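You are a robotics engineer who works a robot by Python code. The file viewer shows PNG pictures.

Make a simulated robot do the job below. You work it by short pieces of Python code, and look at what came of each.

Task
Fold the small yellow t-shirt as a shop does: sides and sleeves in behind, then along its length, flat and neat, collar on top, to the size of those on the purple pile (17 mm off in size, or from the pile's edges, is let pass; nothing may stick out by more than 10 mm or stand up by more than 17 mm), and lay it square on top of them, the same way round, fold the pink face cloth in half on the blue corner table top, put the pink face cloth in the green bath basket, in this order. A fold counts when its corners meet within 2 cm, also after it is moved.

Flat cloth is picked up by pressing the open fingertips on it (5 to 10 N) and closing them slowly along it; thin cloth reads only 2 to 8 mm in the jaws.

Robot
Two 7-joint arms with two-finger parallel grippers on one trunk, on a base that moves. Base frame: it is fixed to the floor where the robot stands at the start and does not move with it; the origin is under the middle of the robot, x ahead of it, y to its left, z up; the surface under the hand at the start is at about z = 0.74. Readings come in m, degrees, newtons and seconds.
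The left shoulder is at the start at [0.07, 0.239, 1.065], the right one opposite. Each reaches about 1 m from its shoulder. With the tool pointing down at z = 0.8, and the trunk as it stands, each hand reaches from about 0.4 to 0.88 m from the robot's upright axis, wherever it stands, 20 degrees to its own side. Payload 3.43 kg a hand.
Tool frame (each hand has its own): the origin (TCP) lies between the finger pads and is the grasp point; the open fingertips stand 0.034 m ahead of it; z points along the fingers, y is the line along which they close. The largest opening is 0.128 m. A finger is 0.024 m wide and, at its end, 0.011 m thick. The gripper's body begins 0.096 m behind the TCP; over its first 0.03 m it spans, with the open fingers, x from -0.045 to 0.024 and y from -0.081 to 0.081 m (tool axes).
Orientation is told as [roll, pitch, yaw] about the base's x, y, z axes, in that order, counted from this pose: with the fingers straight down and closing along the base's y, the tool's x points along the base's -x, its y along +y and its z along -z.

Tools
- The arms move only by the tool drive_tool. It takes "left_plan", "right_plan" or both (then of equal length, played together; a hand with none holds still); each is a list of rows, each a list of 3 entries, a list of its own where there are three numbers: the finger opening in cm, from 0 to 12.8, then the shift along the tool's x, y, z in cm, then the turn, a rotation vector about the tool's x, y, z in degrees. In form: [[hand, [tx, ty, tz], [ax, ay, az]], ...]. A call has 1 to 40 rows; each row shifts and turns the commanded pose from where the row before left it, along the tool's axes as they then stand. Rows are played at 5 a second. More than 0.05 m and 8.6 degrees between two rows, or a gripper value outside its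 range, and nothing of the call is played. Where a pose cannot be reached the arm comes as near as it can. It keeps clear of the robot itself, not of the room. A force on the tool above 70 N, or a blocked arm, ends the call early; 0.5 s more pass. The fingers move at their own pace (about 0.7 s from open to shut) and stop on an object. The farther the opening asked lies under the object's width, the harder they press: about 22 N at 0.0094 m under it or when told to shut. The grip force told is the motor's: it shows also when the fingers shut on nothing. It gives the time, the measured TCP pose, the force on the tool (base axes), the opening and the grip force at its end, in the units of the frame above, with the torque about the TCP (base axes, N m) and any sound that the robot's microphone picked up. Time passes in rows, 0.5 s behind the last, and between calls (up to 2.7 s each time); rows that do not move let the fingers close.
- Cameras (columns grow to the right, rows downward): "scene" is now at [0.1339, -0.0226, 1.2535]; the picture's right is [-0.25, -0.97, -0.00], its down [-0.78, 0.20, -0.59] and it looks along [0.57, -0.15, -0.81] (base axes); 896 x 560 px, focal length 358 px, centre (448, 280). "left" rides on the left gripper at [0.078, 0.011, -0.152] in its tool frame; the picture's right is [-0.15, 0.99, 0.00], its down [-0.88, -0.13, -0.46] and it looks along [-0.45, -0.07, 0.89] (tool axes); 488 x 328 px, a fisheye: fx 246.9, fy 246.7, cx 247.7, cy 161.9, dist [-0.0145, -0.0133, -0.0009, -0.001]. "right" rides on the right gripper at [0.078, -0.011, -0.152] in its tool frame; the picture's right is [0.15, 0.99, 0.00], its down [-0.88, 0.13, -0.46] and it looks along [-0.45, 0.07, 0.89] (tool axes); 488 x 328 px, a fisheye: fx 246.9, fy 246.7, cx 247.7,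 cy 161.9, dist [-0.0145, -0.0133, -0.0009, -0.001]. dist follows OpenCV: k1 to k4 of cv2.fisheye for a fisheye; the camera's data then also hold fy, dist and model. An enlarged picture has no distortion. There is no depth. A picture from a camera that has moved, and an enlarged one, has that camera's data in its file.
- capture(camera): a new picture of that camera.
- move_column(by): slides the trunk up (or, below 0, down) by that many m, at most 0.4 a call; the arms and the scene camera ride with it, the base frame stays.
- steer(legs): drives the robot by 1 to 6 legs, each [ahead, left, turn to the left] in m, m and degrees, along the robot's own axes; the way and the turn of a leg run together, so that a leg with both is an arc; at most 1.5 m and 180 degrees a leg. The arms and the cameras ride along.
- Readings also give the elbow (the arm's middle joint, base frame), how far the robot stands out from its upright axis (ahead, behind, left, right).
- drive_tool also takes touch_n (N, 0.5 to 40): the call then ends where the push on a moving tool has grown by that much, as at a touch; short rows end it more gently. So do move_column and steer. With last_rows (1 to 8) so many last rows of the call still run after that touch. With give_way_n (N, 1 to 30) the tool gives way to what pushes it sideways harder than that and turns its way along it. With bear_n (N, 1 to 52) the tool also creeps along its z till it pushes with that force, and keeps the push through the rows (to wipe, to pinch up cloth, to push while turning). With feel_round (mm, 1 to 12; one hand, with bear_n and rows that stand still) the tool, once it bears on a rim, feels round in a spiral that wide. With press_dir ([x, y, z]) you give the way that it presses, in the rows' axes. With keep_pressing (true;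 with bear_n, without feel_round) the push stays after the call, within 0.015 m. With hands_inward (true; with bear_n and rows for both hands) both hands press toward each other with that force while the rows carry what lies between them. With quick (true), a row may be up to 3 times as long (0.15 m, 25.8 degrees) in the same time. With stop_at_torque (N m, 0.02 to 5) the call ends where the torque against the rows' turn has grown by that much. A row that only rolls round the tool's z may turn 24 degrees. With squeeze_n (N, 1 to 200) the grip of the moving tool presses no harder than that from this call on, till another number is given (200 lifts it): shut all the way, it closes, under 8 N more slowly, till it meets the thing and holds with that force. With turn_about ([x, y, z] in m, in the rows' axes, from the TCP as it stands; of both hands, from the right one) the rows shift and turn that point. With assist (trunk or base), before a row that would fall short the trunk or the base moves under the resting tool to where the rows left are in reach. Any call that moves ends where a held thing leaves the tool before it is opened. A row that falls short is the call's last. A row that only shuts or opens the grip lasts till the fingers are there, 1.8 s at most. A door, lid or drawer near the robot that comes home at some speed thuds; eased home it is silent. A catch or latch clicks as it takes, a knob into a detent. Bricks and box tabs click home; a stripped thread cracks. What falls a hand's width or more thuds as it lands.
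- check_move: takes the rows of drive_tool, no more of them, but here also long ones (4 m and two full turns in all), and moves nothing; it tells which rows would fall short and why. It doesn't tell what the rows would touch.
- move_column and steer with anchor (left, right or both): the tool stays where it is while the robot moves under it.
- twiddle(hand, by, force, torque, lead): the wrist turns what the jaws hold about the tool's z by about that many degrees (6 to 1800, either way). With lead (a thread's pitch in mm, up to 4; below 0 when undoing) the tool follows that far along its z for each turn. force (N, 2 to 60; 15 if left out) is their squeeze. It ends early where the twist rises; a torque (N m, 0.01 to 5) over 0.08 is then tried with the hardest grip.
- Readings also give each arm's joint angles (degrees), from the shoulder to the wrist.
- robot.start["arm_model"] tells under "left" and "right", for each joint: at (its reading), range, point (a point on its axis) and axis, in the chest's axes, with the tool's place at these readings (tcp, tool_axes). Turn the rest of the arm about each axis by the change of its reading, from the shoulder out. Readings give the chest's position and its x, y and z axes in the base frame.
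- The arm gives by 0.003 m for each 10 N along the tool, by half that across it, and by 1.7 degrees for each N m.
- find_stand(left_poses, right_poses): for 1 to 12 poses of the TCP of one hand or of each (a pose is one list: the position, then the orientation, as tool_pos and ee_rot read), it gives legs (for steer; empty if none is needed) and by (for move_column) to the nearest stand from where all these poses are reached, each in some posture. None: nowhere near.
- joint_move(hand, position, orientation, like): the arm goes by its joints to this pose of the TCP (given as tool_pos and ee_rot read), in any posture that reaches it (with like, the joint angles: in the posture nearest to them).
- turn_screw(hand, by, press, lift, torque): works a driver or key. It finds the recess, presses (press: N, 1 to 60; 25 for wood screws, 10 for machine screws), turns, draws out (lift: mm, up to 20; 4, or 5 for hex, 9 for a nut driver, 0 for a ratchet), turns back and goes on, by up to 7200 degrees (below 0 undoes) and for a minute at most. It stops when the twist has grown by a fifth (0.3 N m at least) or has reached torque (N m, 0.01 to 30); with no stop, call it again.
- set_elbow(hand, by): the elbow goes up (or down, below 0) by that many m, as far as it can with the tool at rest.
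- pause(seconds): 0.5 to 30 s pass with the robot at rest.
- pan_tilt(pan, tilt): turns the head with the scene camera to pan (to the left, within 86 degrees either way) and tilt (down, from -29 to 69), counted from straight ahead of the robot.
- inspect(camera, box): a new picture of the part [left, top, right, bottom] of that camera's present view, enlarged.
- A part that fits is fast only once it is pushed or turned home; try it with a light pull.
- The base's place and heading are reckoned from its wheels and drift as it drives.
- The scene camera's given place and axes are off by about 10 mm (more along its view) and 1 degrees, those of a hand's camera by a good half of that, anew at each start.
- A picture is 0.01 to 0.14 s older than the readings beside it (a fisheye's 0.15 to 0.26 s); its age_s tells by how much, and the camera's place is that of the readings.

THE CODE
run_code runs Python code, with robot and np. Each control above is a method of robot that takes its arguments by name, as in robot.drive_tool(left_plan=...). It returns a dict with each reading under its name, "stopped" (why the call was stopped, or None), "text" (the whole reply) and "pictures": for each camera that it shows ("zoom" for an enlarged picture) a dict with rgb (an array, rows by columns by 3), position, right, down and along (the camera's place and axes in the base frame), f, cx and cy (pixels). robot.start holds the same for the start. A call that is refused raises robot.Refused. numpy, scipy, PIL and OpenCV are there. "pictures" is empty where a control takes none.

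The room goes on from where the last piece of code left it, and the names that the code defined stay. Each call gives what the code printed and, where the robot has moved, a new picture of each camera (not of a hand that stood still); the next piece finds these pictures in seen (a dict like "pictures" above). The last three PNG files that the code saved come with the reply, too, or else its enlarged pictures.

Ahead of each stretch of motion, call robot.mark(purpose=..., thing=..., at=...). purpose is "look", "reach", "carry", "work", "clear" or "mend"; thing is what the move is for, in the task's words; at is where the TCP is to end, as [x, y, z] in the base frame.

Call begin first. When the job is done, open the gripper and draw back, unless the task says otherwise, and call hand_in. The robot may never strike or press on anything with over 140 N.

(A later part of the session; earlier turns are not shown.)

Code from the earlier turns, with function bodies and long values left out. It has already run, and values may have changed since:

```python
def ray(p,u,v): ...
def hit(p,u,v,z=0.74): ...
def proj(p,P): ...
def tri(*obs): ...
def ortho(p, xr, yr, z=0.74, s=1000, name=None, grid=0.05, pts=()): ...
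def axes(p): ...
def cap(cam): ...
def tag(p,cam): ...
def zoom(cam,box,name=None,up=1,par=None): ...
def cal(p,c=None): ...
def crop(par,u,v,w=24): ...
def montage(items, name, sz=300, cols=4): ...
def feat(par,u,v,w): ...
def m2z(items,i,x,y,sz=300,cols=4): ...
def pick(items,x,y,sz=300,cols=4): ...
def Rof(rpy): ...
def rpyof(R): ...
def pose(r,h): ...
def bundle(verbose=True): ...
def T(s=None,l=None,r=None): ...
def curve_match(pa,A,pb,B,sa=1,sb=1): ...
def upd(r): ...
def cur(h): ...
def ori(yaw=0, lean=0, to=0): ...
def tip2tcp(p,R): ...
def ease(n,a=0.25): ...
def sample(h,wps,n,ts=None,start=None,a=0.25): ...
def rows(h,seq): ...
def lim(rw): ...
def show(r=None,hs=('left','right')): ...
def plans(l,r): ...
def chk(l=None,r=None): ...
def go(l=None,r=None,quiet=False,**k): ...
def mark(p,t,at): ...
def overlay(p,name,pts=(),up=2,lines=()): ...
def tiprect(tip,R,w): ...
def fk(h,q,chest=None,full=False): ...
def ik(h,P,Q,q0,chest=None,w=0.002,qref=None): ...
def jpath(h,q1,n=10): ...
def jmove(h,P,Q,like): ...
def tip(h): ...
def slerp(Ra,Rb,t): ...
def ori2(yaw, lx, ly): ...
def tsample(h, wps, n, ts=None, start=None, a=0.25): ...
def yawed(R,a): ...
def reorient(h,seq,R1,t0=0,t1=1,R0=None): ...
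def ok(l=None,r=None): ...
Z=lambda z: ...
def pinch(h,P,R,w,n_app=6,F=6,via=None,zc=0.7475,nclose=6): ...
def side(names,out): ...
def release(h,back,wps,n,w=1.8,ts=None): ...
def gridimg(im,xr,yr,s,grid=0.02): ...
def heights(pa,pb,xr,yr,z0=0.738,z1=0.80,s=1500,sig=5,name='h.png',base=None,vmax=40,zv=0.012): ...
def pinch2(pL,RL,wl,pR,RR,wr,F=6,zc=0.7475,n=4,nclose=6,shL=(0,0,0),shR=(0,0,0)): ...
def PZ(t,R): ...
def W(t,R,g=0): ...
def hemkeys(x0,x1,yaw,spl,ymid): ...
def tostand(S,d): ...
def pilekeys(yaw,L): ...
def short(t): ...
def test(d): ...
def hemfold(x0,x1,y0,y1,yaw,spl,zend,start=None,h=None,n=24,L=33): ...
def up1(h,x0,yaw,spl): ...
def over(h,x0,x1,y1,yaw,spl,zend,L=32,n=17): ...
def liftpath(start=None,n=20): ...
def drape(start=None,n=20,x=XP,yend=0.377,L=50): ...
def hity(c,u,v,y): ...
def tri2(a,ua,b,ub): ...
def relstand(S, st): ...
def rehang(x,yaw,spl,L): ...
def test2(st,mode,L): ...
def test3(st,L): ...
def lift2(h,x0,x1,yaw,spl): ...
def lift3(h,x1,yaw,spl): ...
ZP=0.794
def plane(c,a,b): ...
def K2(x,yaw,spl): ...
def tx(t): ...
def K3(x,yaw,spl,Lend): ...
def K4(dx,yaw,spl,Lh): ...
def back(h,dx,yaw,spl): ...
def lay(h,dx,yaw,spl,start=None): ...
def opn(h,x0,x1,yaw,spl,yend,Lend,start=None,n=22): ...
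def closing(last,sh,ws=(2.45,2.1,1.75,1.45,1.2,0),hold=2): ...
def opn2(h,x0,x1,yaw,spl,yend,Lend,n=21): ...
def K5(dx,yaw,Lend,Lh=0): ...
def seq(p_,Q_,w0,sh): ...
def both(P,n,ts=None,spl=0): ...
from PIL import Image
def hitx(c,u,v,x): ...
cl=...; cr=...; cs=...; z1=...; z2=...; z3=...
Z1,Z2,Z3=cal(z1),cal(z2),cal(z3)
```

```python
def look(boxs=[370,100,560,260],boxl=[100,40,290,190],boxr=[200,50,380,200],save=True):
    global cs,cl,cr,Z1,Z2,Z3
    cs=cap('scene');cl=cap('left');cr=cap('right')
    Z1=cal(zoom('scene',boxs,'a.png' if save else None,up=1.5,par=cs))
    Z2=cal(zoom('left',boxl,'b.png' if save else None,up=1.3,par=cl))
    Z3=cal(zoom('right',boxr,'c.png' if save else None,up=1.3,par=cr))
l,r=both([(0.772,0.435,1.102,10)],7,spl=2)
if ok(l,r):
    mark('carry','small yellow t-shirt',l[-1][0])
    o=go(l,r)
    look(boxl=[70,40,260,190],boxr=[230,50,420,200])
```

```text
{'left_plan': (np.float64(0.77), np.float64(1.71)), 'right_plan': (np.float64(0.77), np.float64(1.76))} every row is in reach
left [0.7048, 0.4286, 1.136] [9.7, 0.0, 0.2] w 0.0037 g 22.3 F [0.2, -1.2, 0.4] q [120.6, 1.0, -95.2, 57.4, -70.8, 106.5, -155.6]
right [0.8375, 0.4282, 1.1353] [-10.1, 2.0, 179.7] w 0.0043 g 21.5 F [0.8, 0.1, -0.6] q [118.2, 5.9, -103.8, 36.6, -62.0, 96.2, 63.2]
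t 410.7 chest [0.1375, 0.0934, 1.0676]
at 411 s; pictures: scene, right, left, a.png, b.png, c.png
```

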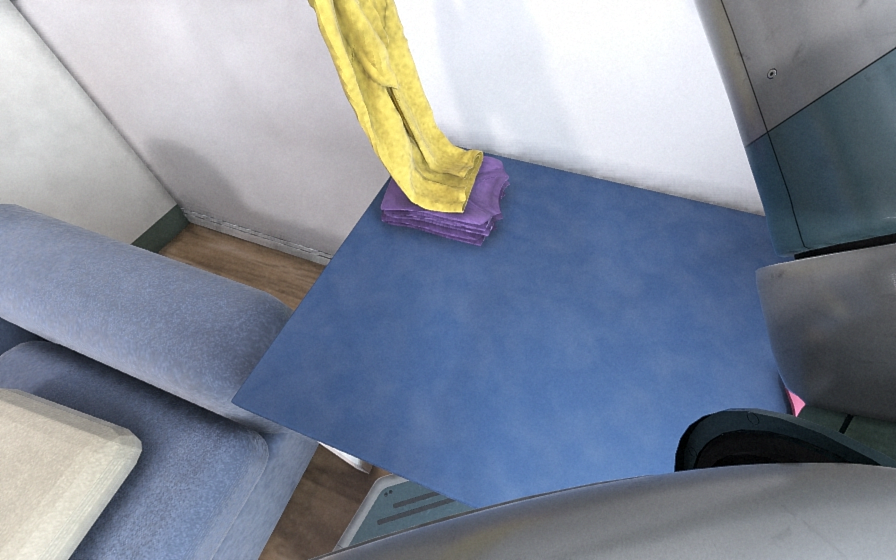

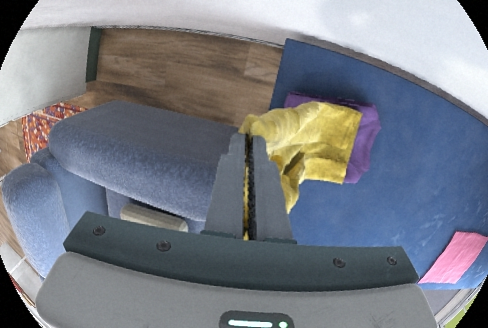

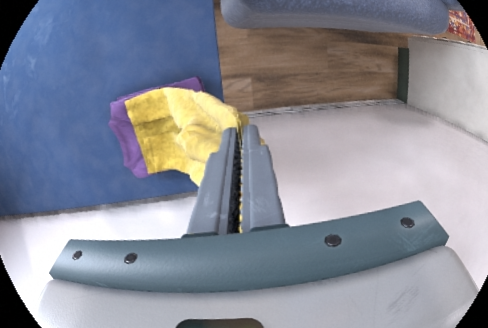

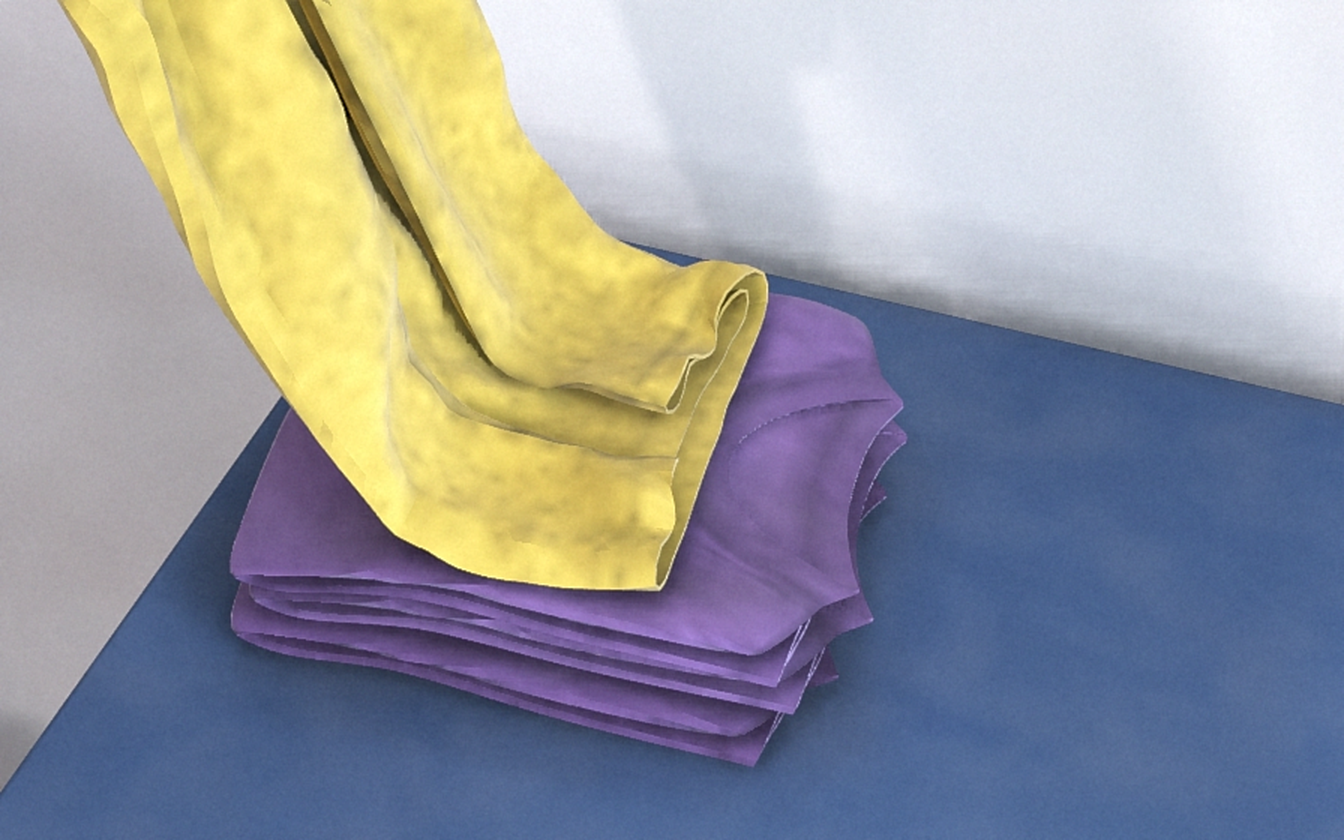

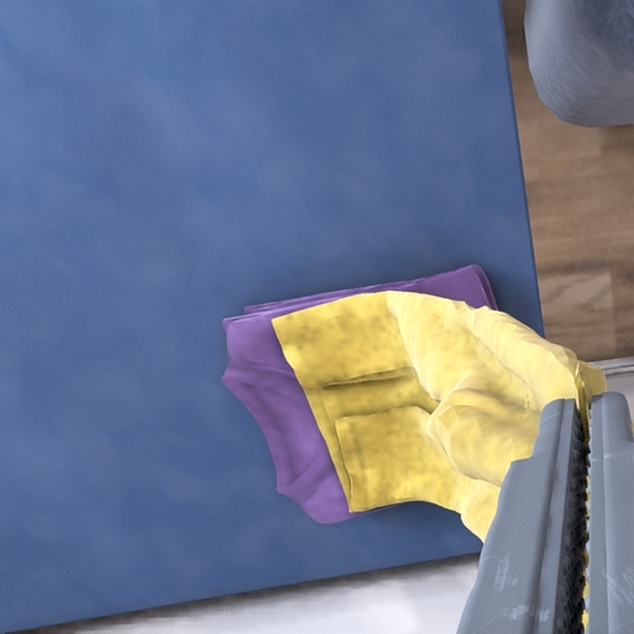

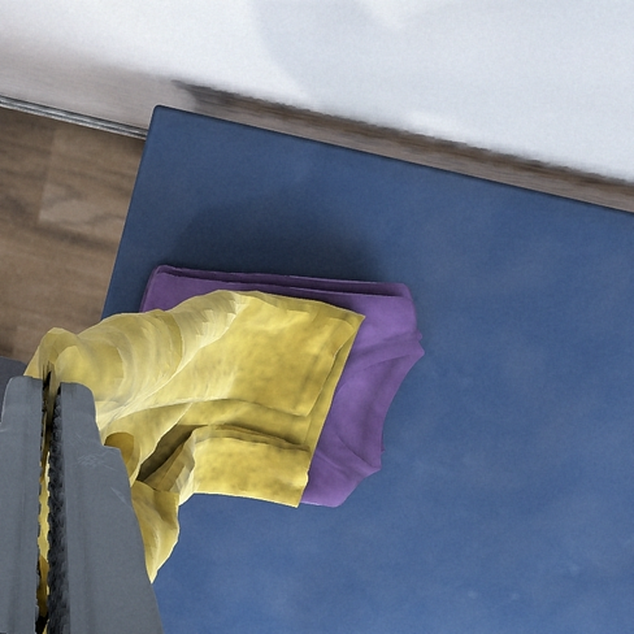

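```python
print('near',tri((Z1,661/1.5,590/1.5),(Z2,272/1.3,319/1.3),(Z3,298/1.3,507/1.3)))
print('far',tri((Z1,765/1.5,280/1.5),(Z2,351/1.3,512/1.3),(Z3,364/1.3,316/1.3)))
print('purple tips',tri((Z1,903/1.5,406/1.5),(Z2,277/1.3,490/1.3)),tri((Z1,858/1.5,594/1.5),(Z2,223/1.3,379/1.3)))
H,cf=heights(Z1,Z2,(0.66,0.90),(0.17,0.43),0.76,0.87,name='a.png',base=ZP,vmax=60,zv=0.005)
print(hitx(Z1,400/1.5,535/1.5,0.69),hitx(Z1,480/1.5,580/1.5,0.69),hitx(Z1,290/1.5,405/1.5,0.69),hitx(Z1,215/1.5,290/1.5,0.69),hitx(Z1,100/1.5,70/1.5,0.69))
Image.fromarray(cs['rgb'][:260,270:560]).resize((1160,1040),Image.LANCZOS).save('b.png')
```

```text
near (array([0.6868, 0.2454, 0.8082]), [0.0006, 0.0007, 0.0001])
far (array([0.8494, 0.2501, 0.8127]), [0.0003, 0.0006, 0.0003])
purple tips (array([0.8258, 0.19  , 0.788 ]), [0.0004, 0.0004]) (array([0.7264, 0.1859, 0.7867]), [0.0003, 0.0003])
[0.69   0.3358 0.8045] [0.69   0.3082 0.7919] [0.69   0.3692 0.85  ] [0.69   0.3885 0.8882] [0.69   0.4117 0.9536]
at 411 s; pictures: a.png, b.png
```

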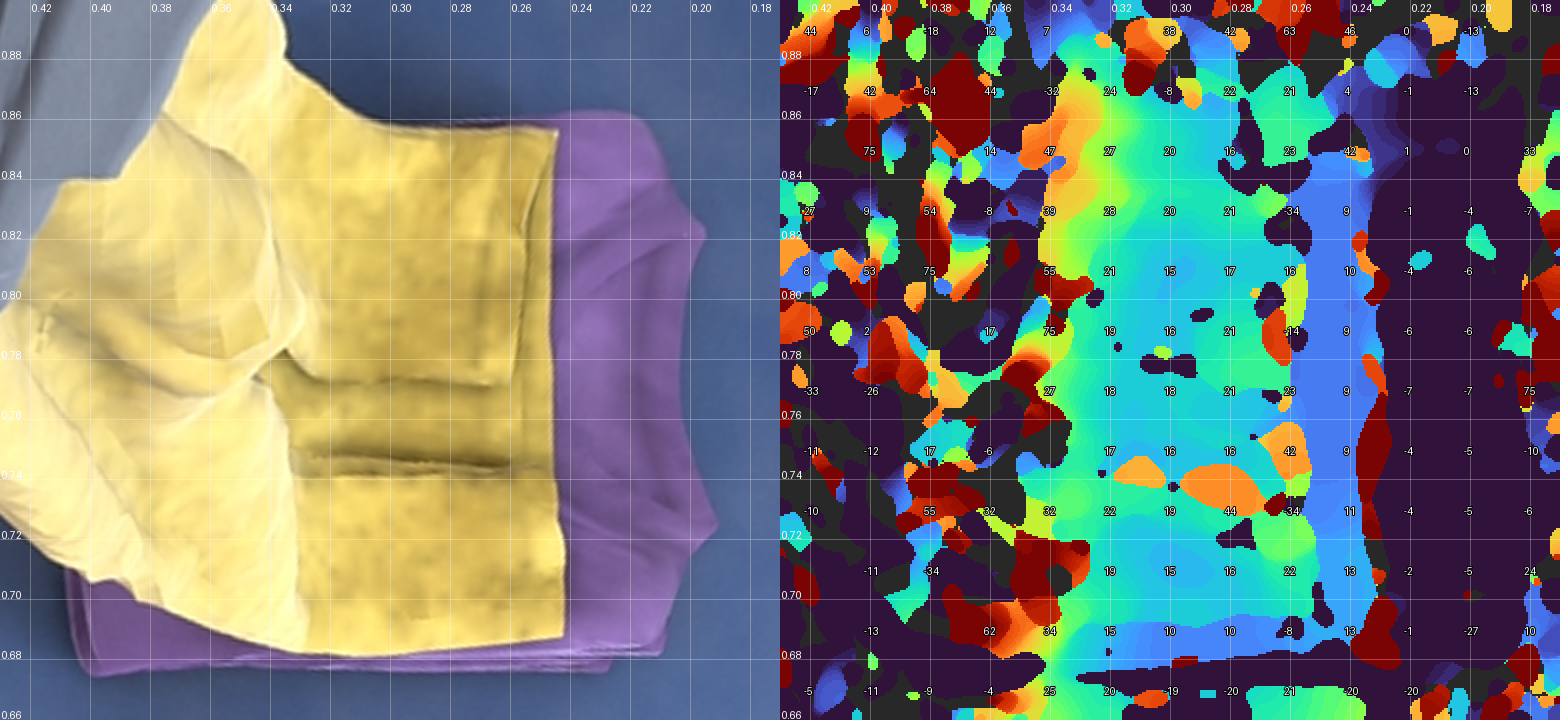

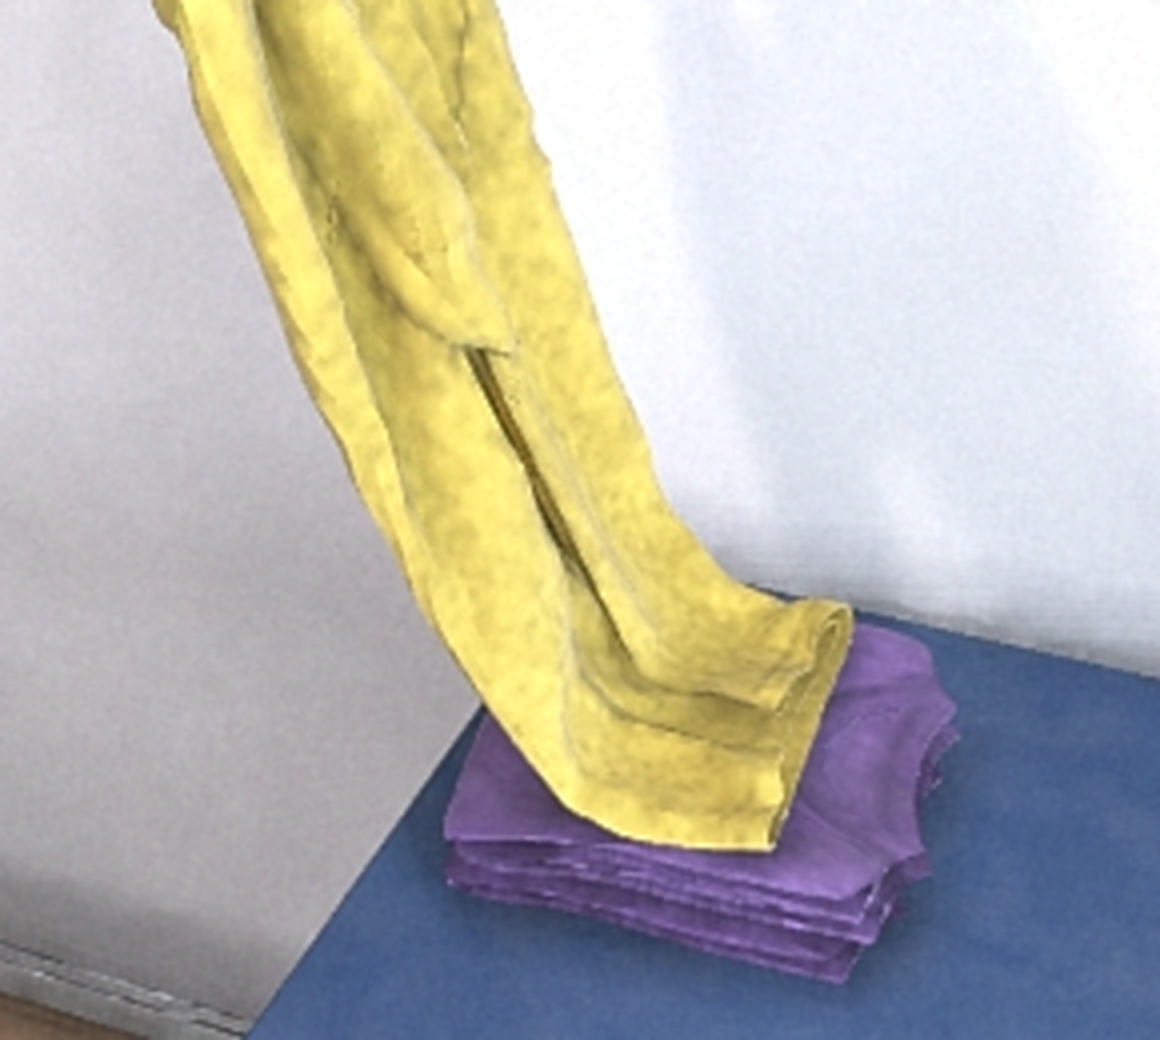

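```python
l,r=both([(0.774,0.375,1.121,5),(0.776,0.31,1.128,0)],9,spl=2)
if ok(l,r):
    mark('mend','small yellow t-shirt',l[-1][0])
    o=go(l,r)
    look(boxl=[120,40,310,190],boxr=[180,50,370,200])
```

```text
{'left_plan': (np.float64(1.67), np.float64(1.32)), 'right_plan': (np.float64(1.66), np.float64(1.42))} every row is in reach
left [0.7091, 0.3097, 1.1612] [0.3, 0.2, -0.1] w 0.0037 g 22.2 F [-0.3, -0.3, -0.1] q [121.4, -7.3, -88.3, 51.3, -63.8, 107.1, -148.8]
right [0.8426, 0.3098, 1.1624] [-0.1, 1.7, -179.9] w 0.0043 g 22.0 F [-0.6, 0.3, -0.9] q [124.5, 16.6, -108.2, 50.6, -61.5, 104.3, 63.9]
t 414.0 chest [0.1375, 0.0928, 1.068]
at 414 s; pictures: scene, right, left, a.png, b.png, c.png
```

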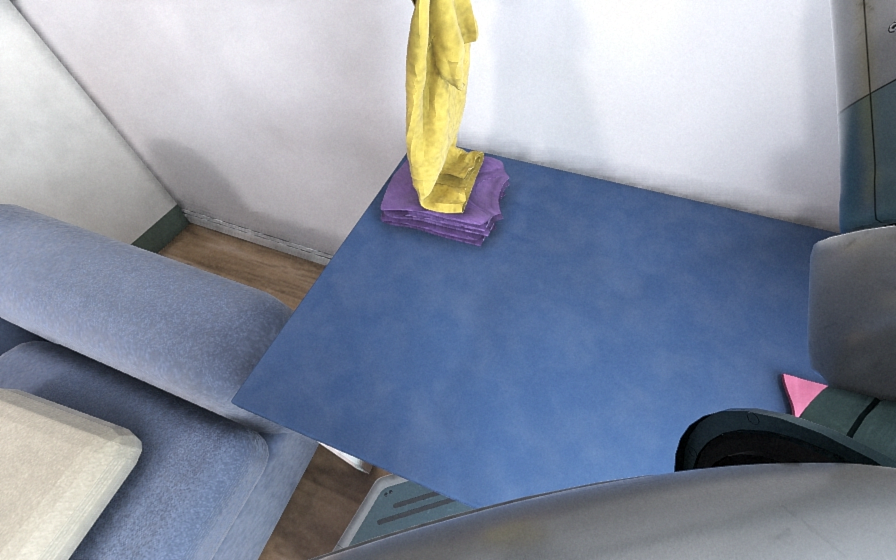

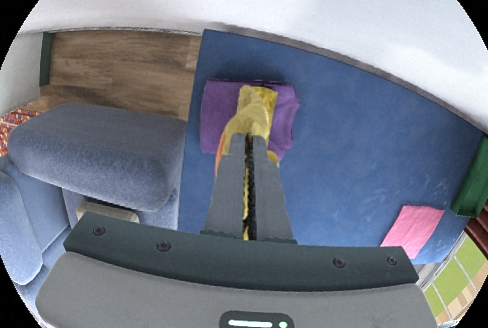

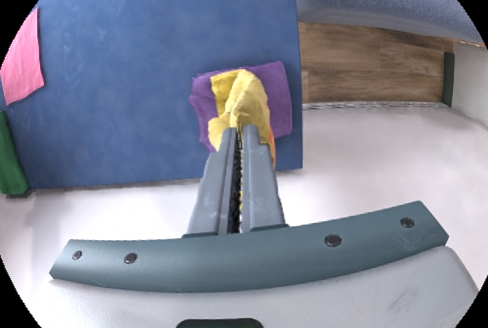

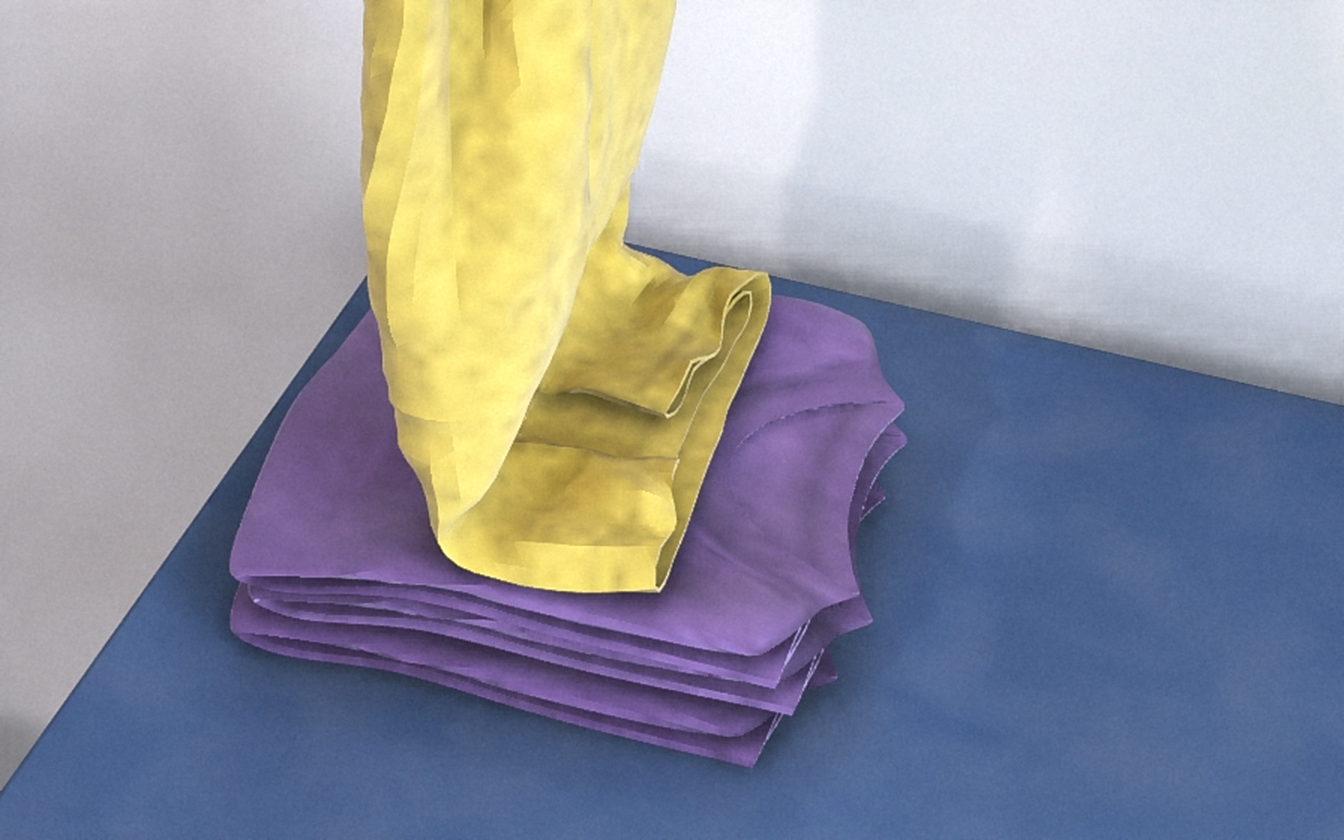

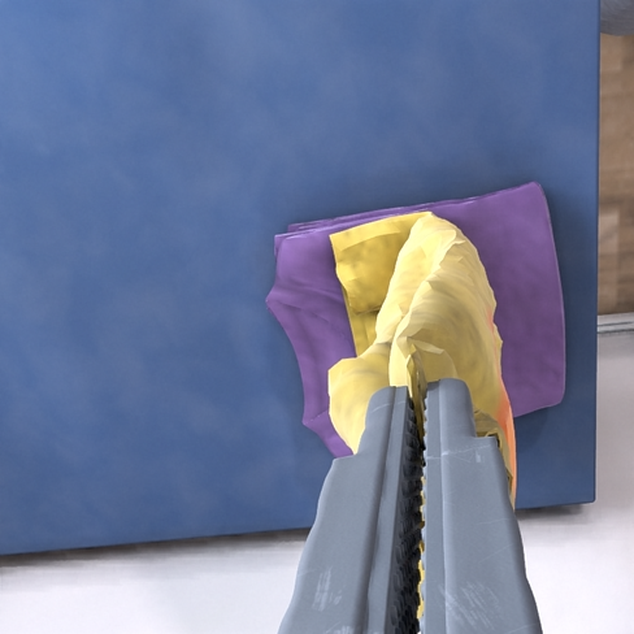

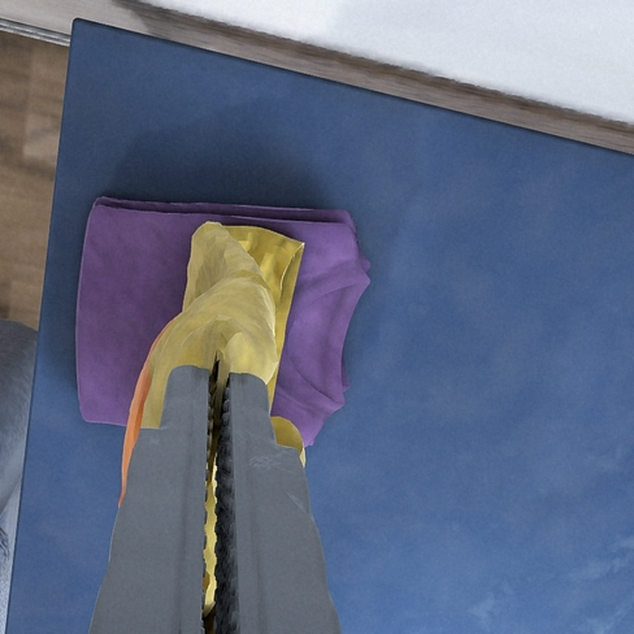

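```python
l,r=both([(0.776,0.298,1.143,0),(0.777,0.262,1.145,0)],6,spl=2)
if ok(l,r):
    mark('mend','small yellow t-shirt',l[-1][0])
    o=go(l,r)
    look(boxl=[140,40,330,190],boxr=[160,50,350,200])
```

```text
{'left_plan': (np.float64(1.22), np.float64(0.21)), 'right_plan': (np.float64(1.19), np.float64(0.19))} every row is in reach
left [0.7104, 0.2624, 1.1791] [0.0, -0.3, 0.0] w 0.0037 g 21.1 F [-0.4, -0.4, -0.1] q [123.4, -12.4, -86.7, 46.6, -62.9, 108.2, -147.4]
right [0.8416, 0.2628, 1.1784] [0.2, 2.2, -179.8] w 0.0043 g 22.2 F [0.0, 0.5, -0.6] q [127.4, 22.5, -108.0, 57.7, -61.9, 105.3, 65.0]
t 416.1 chest [0.1376, 0.0924, 1.068]
at 417 s; pictures: scene, right, left, a.png, b.png, c.png
```

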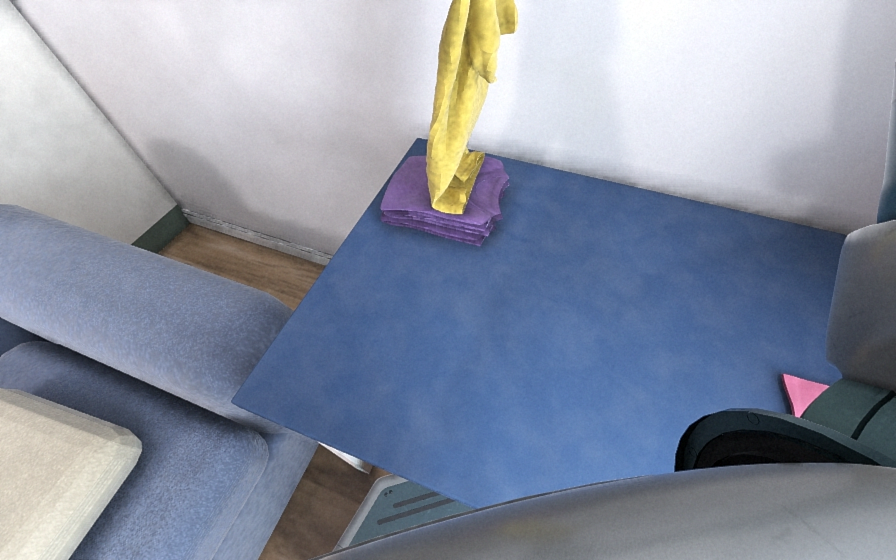

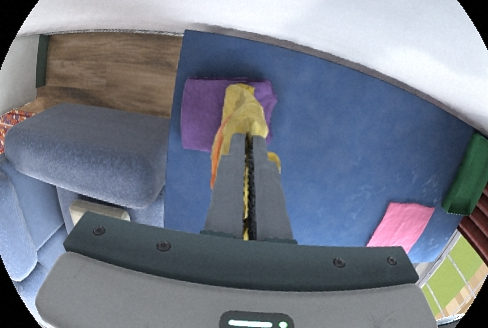

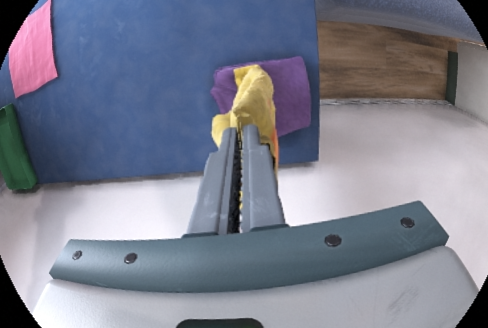

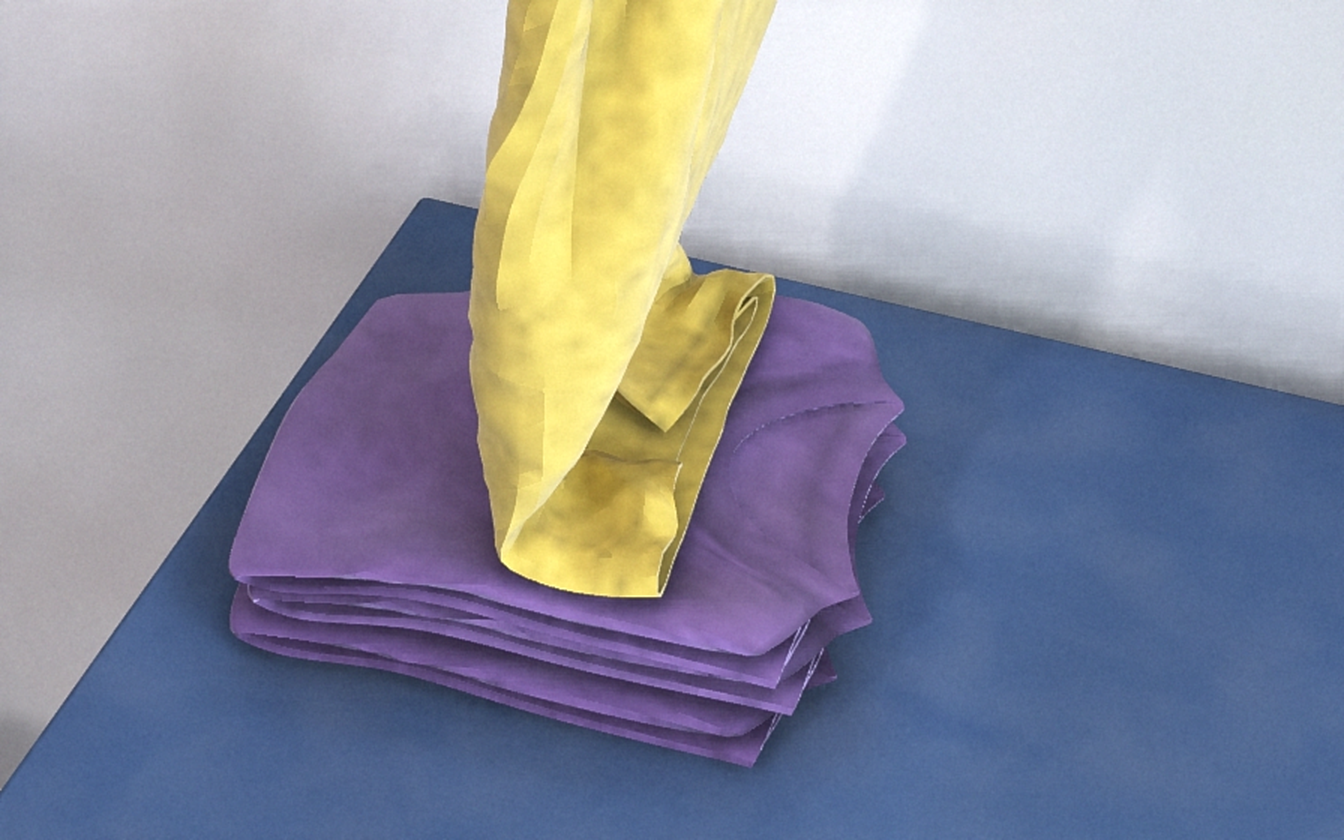

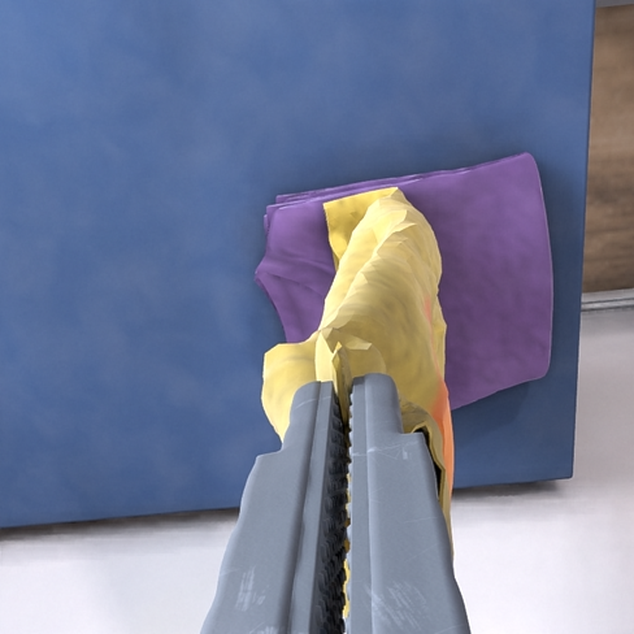

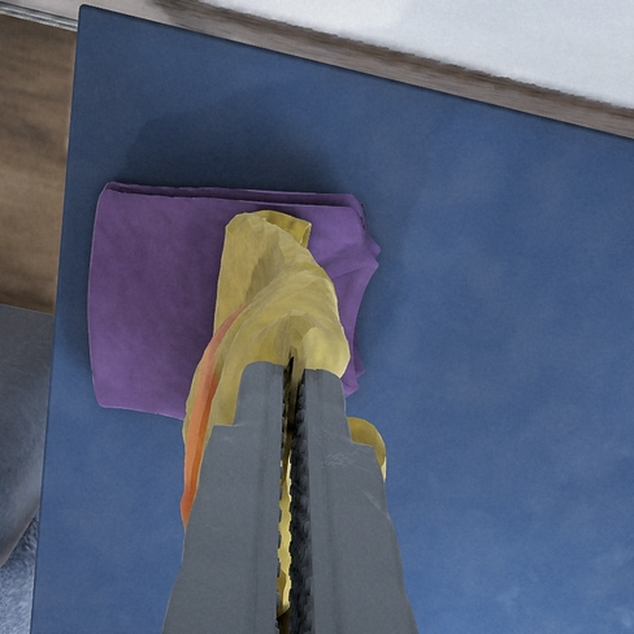

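```python
l,r=both([(0.777,0.252,1.185,0),(0.777,0.232,1.205,0)],6,spl=2)
if ok(l,r):
    mark('mend','small yellow t-shirt',l[-1][0])
    o=go(l,r)
    look(boxl=[150,40,340,190],boxr=[150,50,340,200])
```

```text
{'left_plan': (np.float64(1.44), np.float64(0.1)), 'right_plan': (np.float64(1.45), np.float64(0.12))} left hand would fall short: row 5, 6 (row 5: the arm would meet the robot's body; short by 0.014 m and 0.0 degrees; the last pose is in reach with the trunk moved by 0.15 m; with assist the robot looks for a place from which the rows are in reach)
at 417 s; pictures: scene
```

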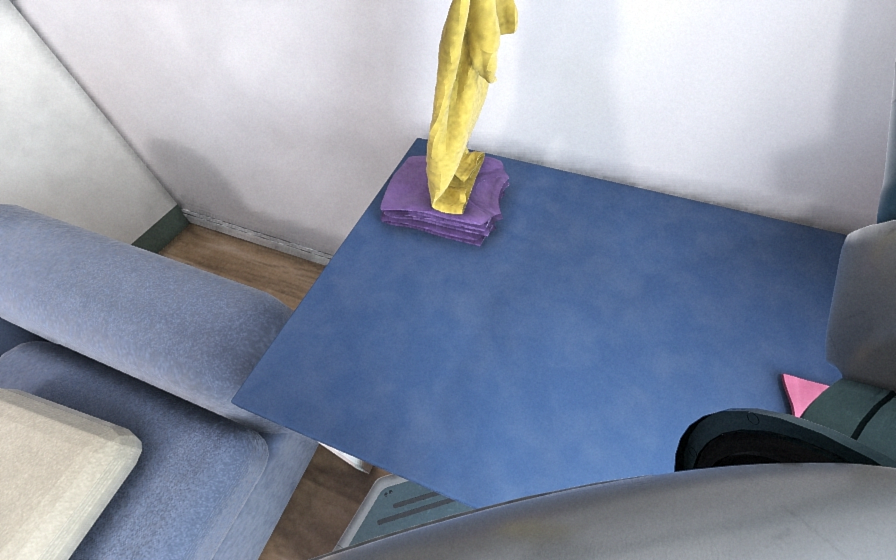

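```python
for a in (-4,-7,-10):
    l,r=both([(0.777,0.252,1.185,a*0.7),(0.777,0.228,1.205,a)],6,spl=2);print(a);ok(l,r)
l,r=both([(0.777,0.252,1.185,-7),(0.777,0.215,1.208,-12)],6,spl=2);ok(l,r)
```

```text
-4
{'left_plan': (np.float64(1.5), np.float64(1.01)), 'right_plan': (np.float64(1.52), np.float64(0.93))} left hand would fall short: row 5, 6 (row 5: the arm would meet the robot's body; short by 0.007 m and 0.0 degrees; the last pose is in reach with the trunk moved by 0.15 m; with assist the robot looks for a place from which the rows are in reach)
-7
{'left_plan': (np.float64(1.49), np.float64(1.76)), 'right_plan': (np.float64(1.51), np.float64(1.67))} left hand would fall short: row 6 (row 6: the arm would meet the robot's body; short by 0.007 m and 0.0 degrees; the last pose is in reach with the trunk moved by 0.15 m; with assist the robot looks for a place from which the rows are in reach)
-10
{'left_plan': (np.float64(1.48), np.float64(2.51)), 'right_plan': (np.float64(1.5), np.float64(2.42))} every row is in reach
{'left_plan': (np.float64(1.73), np.float64(2.87)), 'right_plan': (np.float64(1.75), np.float64(2.78))} every row is in reach
at 417 s; pictures: scene
```

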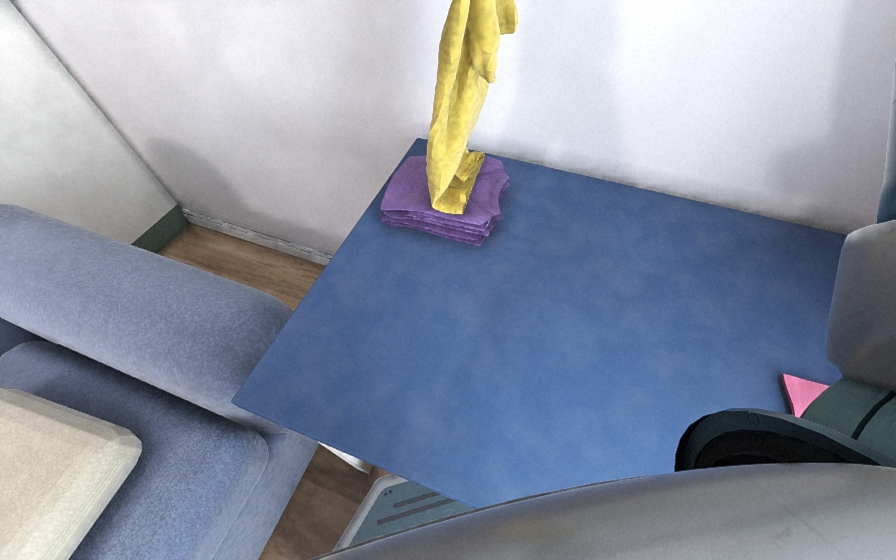

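```python
l,r=both([(0.777,0.252,1.185,-7),(0.777,0.23,1.204,-11)],6,spl=2)
if ok(l,r):
    mark('mend','small yellow t-shirt',l[-1][0])
    o=go(l,r)
    look(boxl=[180,40,370,190],boxr=[120,50,310,200])
```

```text
{'left_plan': (np.float64(1.44), np.float64(2.43)), 'right_plan': (np.float64(1.46), np.float64(2.34))} every row is in reach
left [0.7087, 0.2364, 1.238] [-10.9, 0.2, 0.0] w 0.0037 g 22.0 F [-0.2, -0.7, -0.6] q [126.0, -17.1, -81.4, 29.9, -57.8, 112.8, -152.2]
right [0.8433, 0.2355, 1.2382] [10.7, 1.8, -179.7] w 0.0043 g 22.1 F [-0.6, -0.6, -1.2] q [133.8, 11.5, -127.6, 39.8, -52.5, 115.0, 49.5]
t 419.6 chest [0.1375, 0.0924, 1.0674]
at 421 s; pictures: scene, right, left, a.png, b.png, c.png
```

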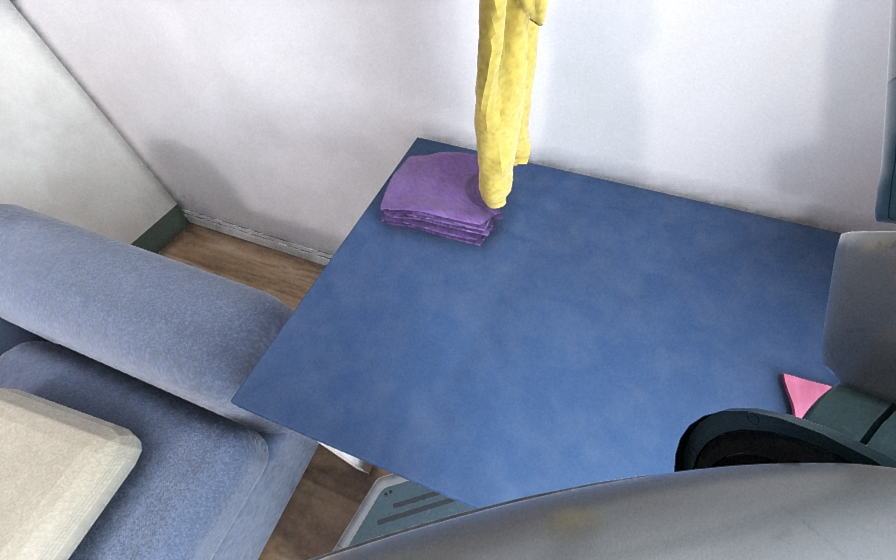

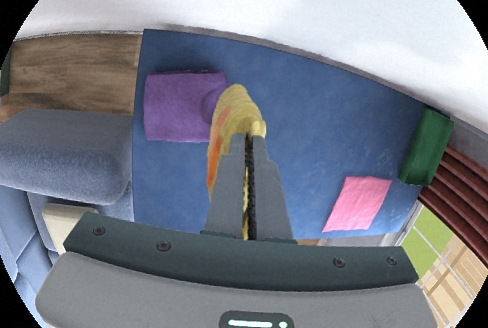

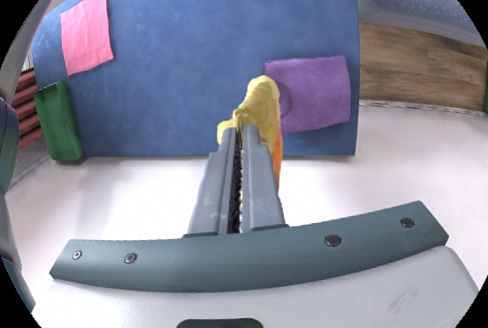

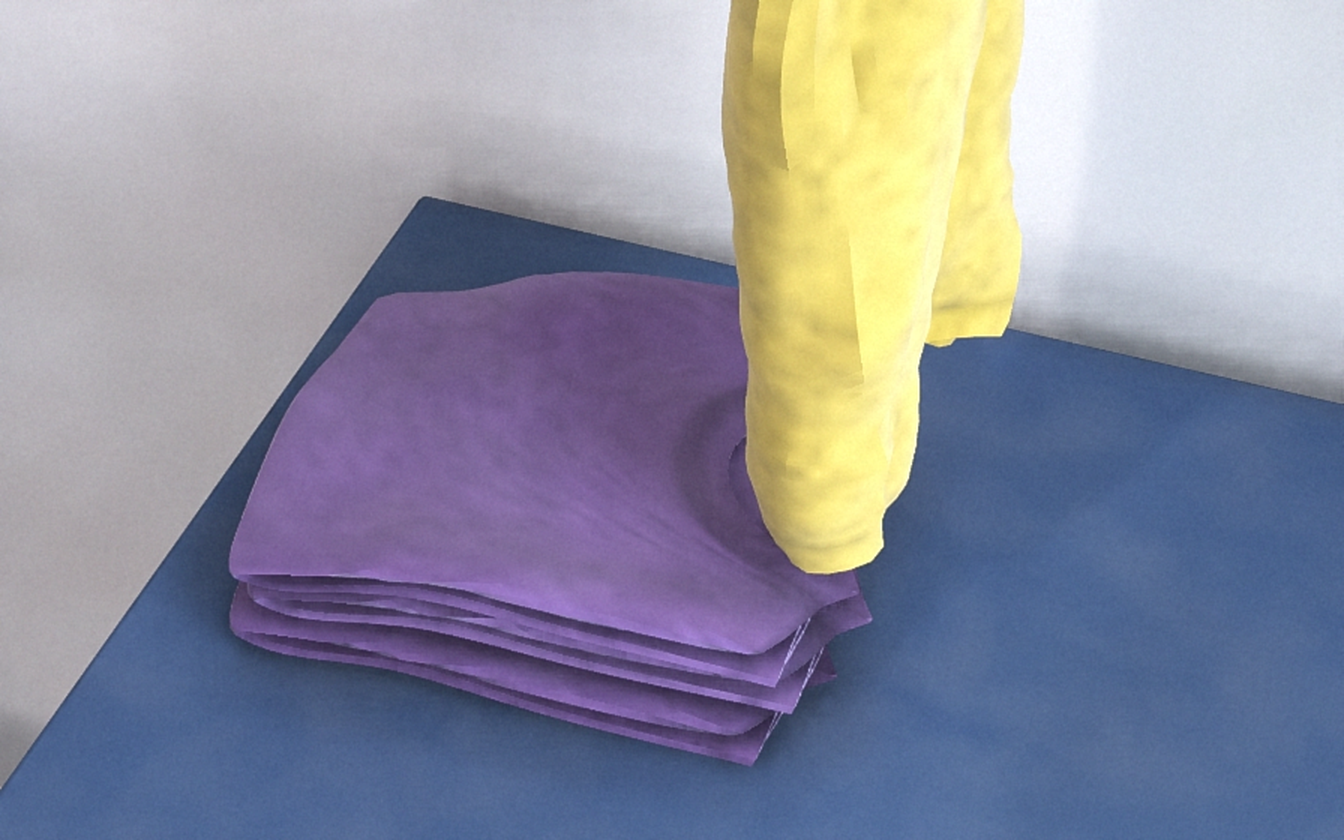

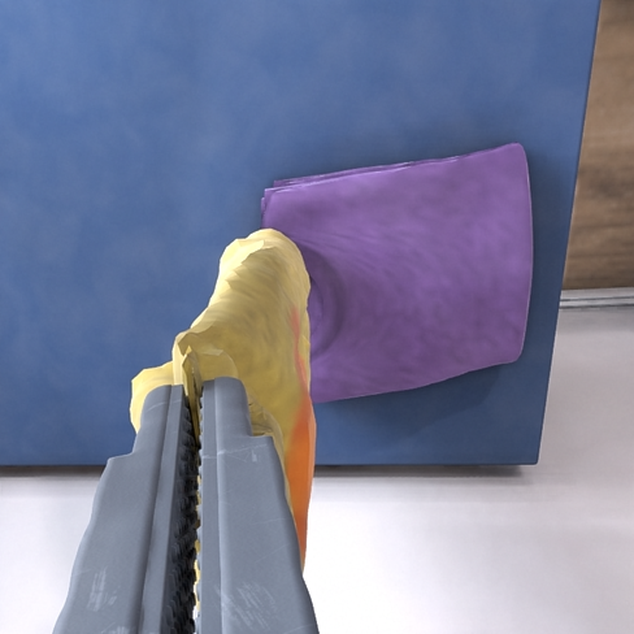

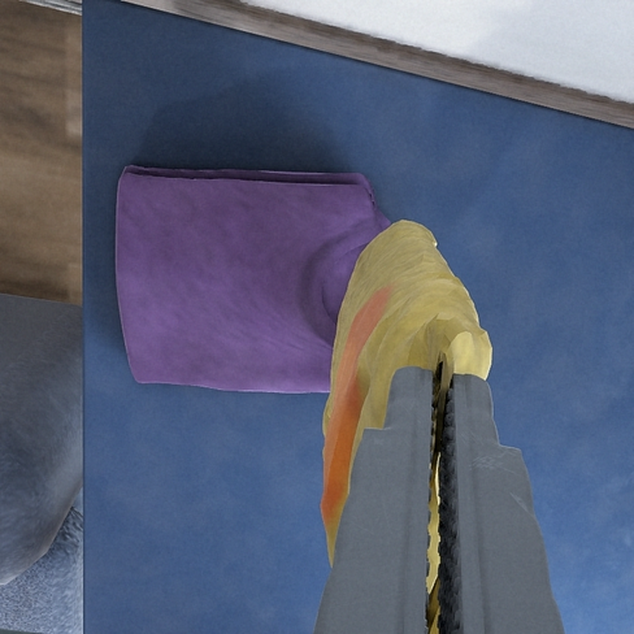

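```python
for nm,(u,v) in dict(front=(750,480),f2=(775,545),nearlow=(820,573),near=(880,555),nflap=(912,470),far1=(935,345),far2=(1005,335)).items():
    print(nm,[hit(Z1,u/1.5,v/1.5,z).round(3) for z in (0.795,0.81,0.825)])
print(tri((Z1,820/1.5,573/1.5),(Z2,265/1.3,230/1.3)))
print(tri((Z1,1005/1.5,335/1.5),(Z3,436/1.3,240/1.3)))
z=zoom('scene',[440,0,600,240],'a.png',up=1.5,par=cs)
```

```text
front [array([0.762, 0.232, 0.795]), array([0.745, 0.229, 0.81 ]), array([0.728, 0.226, 0.825])]
f2 [array([0.733, 0.216, 0.795]), array([0.717, 0.213, 0.81 ]), array([0.701, 0.211, 0.825])]
nearlow [array([0.724, 0.198, 0.795]), array([0.708, 0.196, 0.81 ]), array([0.693, 0.195, 0.825])]
near [array([0.738, 0.181, 0.795]), array([0.722, 0.18 , 0.81 ]), array([0.706, 0.178, 0.825])]
nflap [array([0.784, 0.179, 0.795]), array([0.766, 0.178, 0.81 ]), array([0.748, 0.176, 0.825])]
far1 [array([0.854, 0.184, 0.795]), array([0.834, 0.183, 0.81 ]), array([0.814, 0.181, 0.825])]
far2 [array([0.868, 0.16 , 0.795]), array([0.847, 0.16 , 0.81 ]), array([0.827, 0.159, 0.825])]
(array([0.7134, 0.199 , 0.8043]), [0.002, 0.002])
(array([0.8348, 0.1575, 0.8196]), [0.0017, 0.0017])
at 421 s; pictures: a.png
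```

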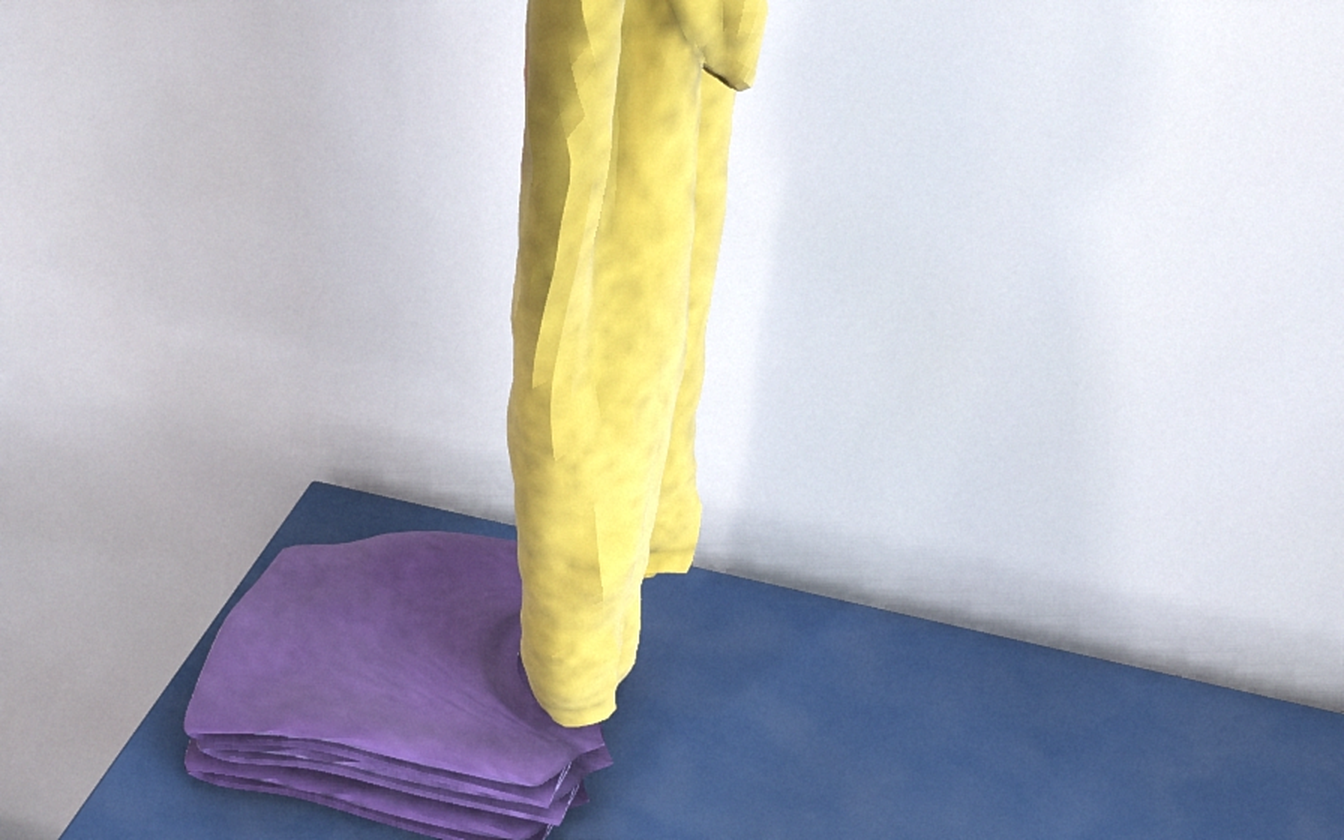

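```python
P=[(0.776,0.216,1.20,-12),(0.776,0.216,1.186,-12),(0.776,0.25,1.176,-10),(0.776,0.29,1.155,-6),(0.776,0.33,1.12,-3),(0.775,0.362,1.08,0)]
l,r=both(P,20,ts=[0.17,0.32,0.5,0.67,0.83,1.0],spl=2)
print(np.array([p+0.034*R[:,2] for p,R,g in l]).round(3))
print(ok(l,r))
```

```text
[[0.709 0.228 1.205]
 [0.709 0.225 1.204]
 [0.709 0.221 1.203]
 [0.709 0.217 1.201]
 [0.709 0.216 1.198]
 [0.709 0.216 1.192]
 [0.709 0.216 1.186]
 [0.709 0.222 1.183]
 [0.709 0.235 1.18 ]
 [0.709 0.25  1.176]
 [0.709 0.264 1.17 ]
 [0.709 0.278 1.162]
 [0.709 0.293 1.153]
 [0.709 0.309 1.14 ]
 [0.709 0.324 1.126]
 [0.709 0.338 1.112]
 [0.709 0.348 1.1  ]
 [0.708 0.355 1.09 ]
 [0.708 0.36  1.084]
 [0.708 0.362 1.08 ]]
{'left_plan': (np.float64(2.06), np.float64(1.44)), 'right_plan': (np.float64(2.06), np.float64(1.44))} every row is in reach
True
at 421 s; pictures: scene
```

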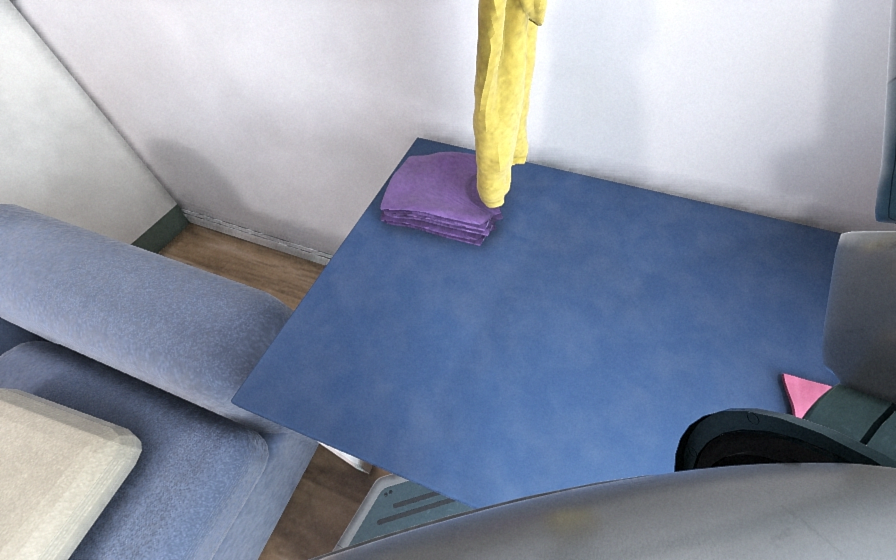

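```python
look(boxl=[180,40,370,190],boxr=[120,50,310,200],save=False)
z=cal(zoom('scene',[460,140,550,230],'a.png',up=1.5,par=cs))
print(z['rgb'].shape)
```

```text
(560, 896, 3)
at 421 s; pictures: a.png
```

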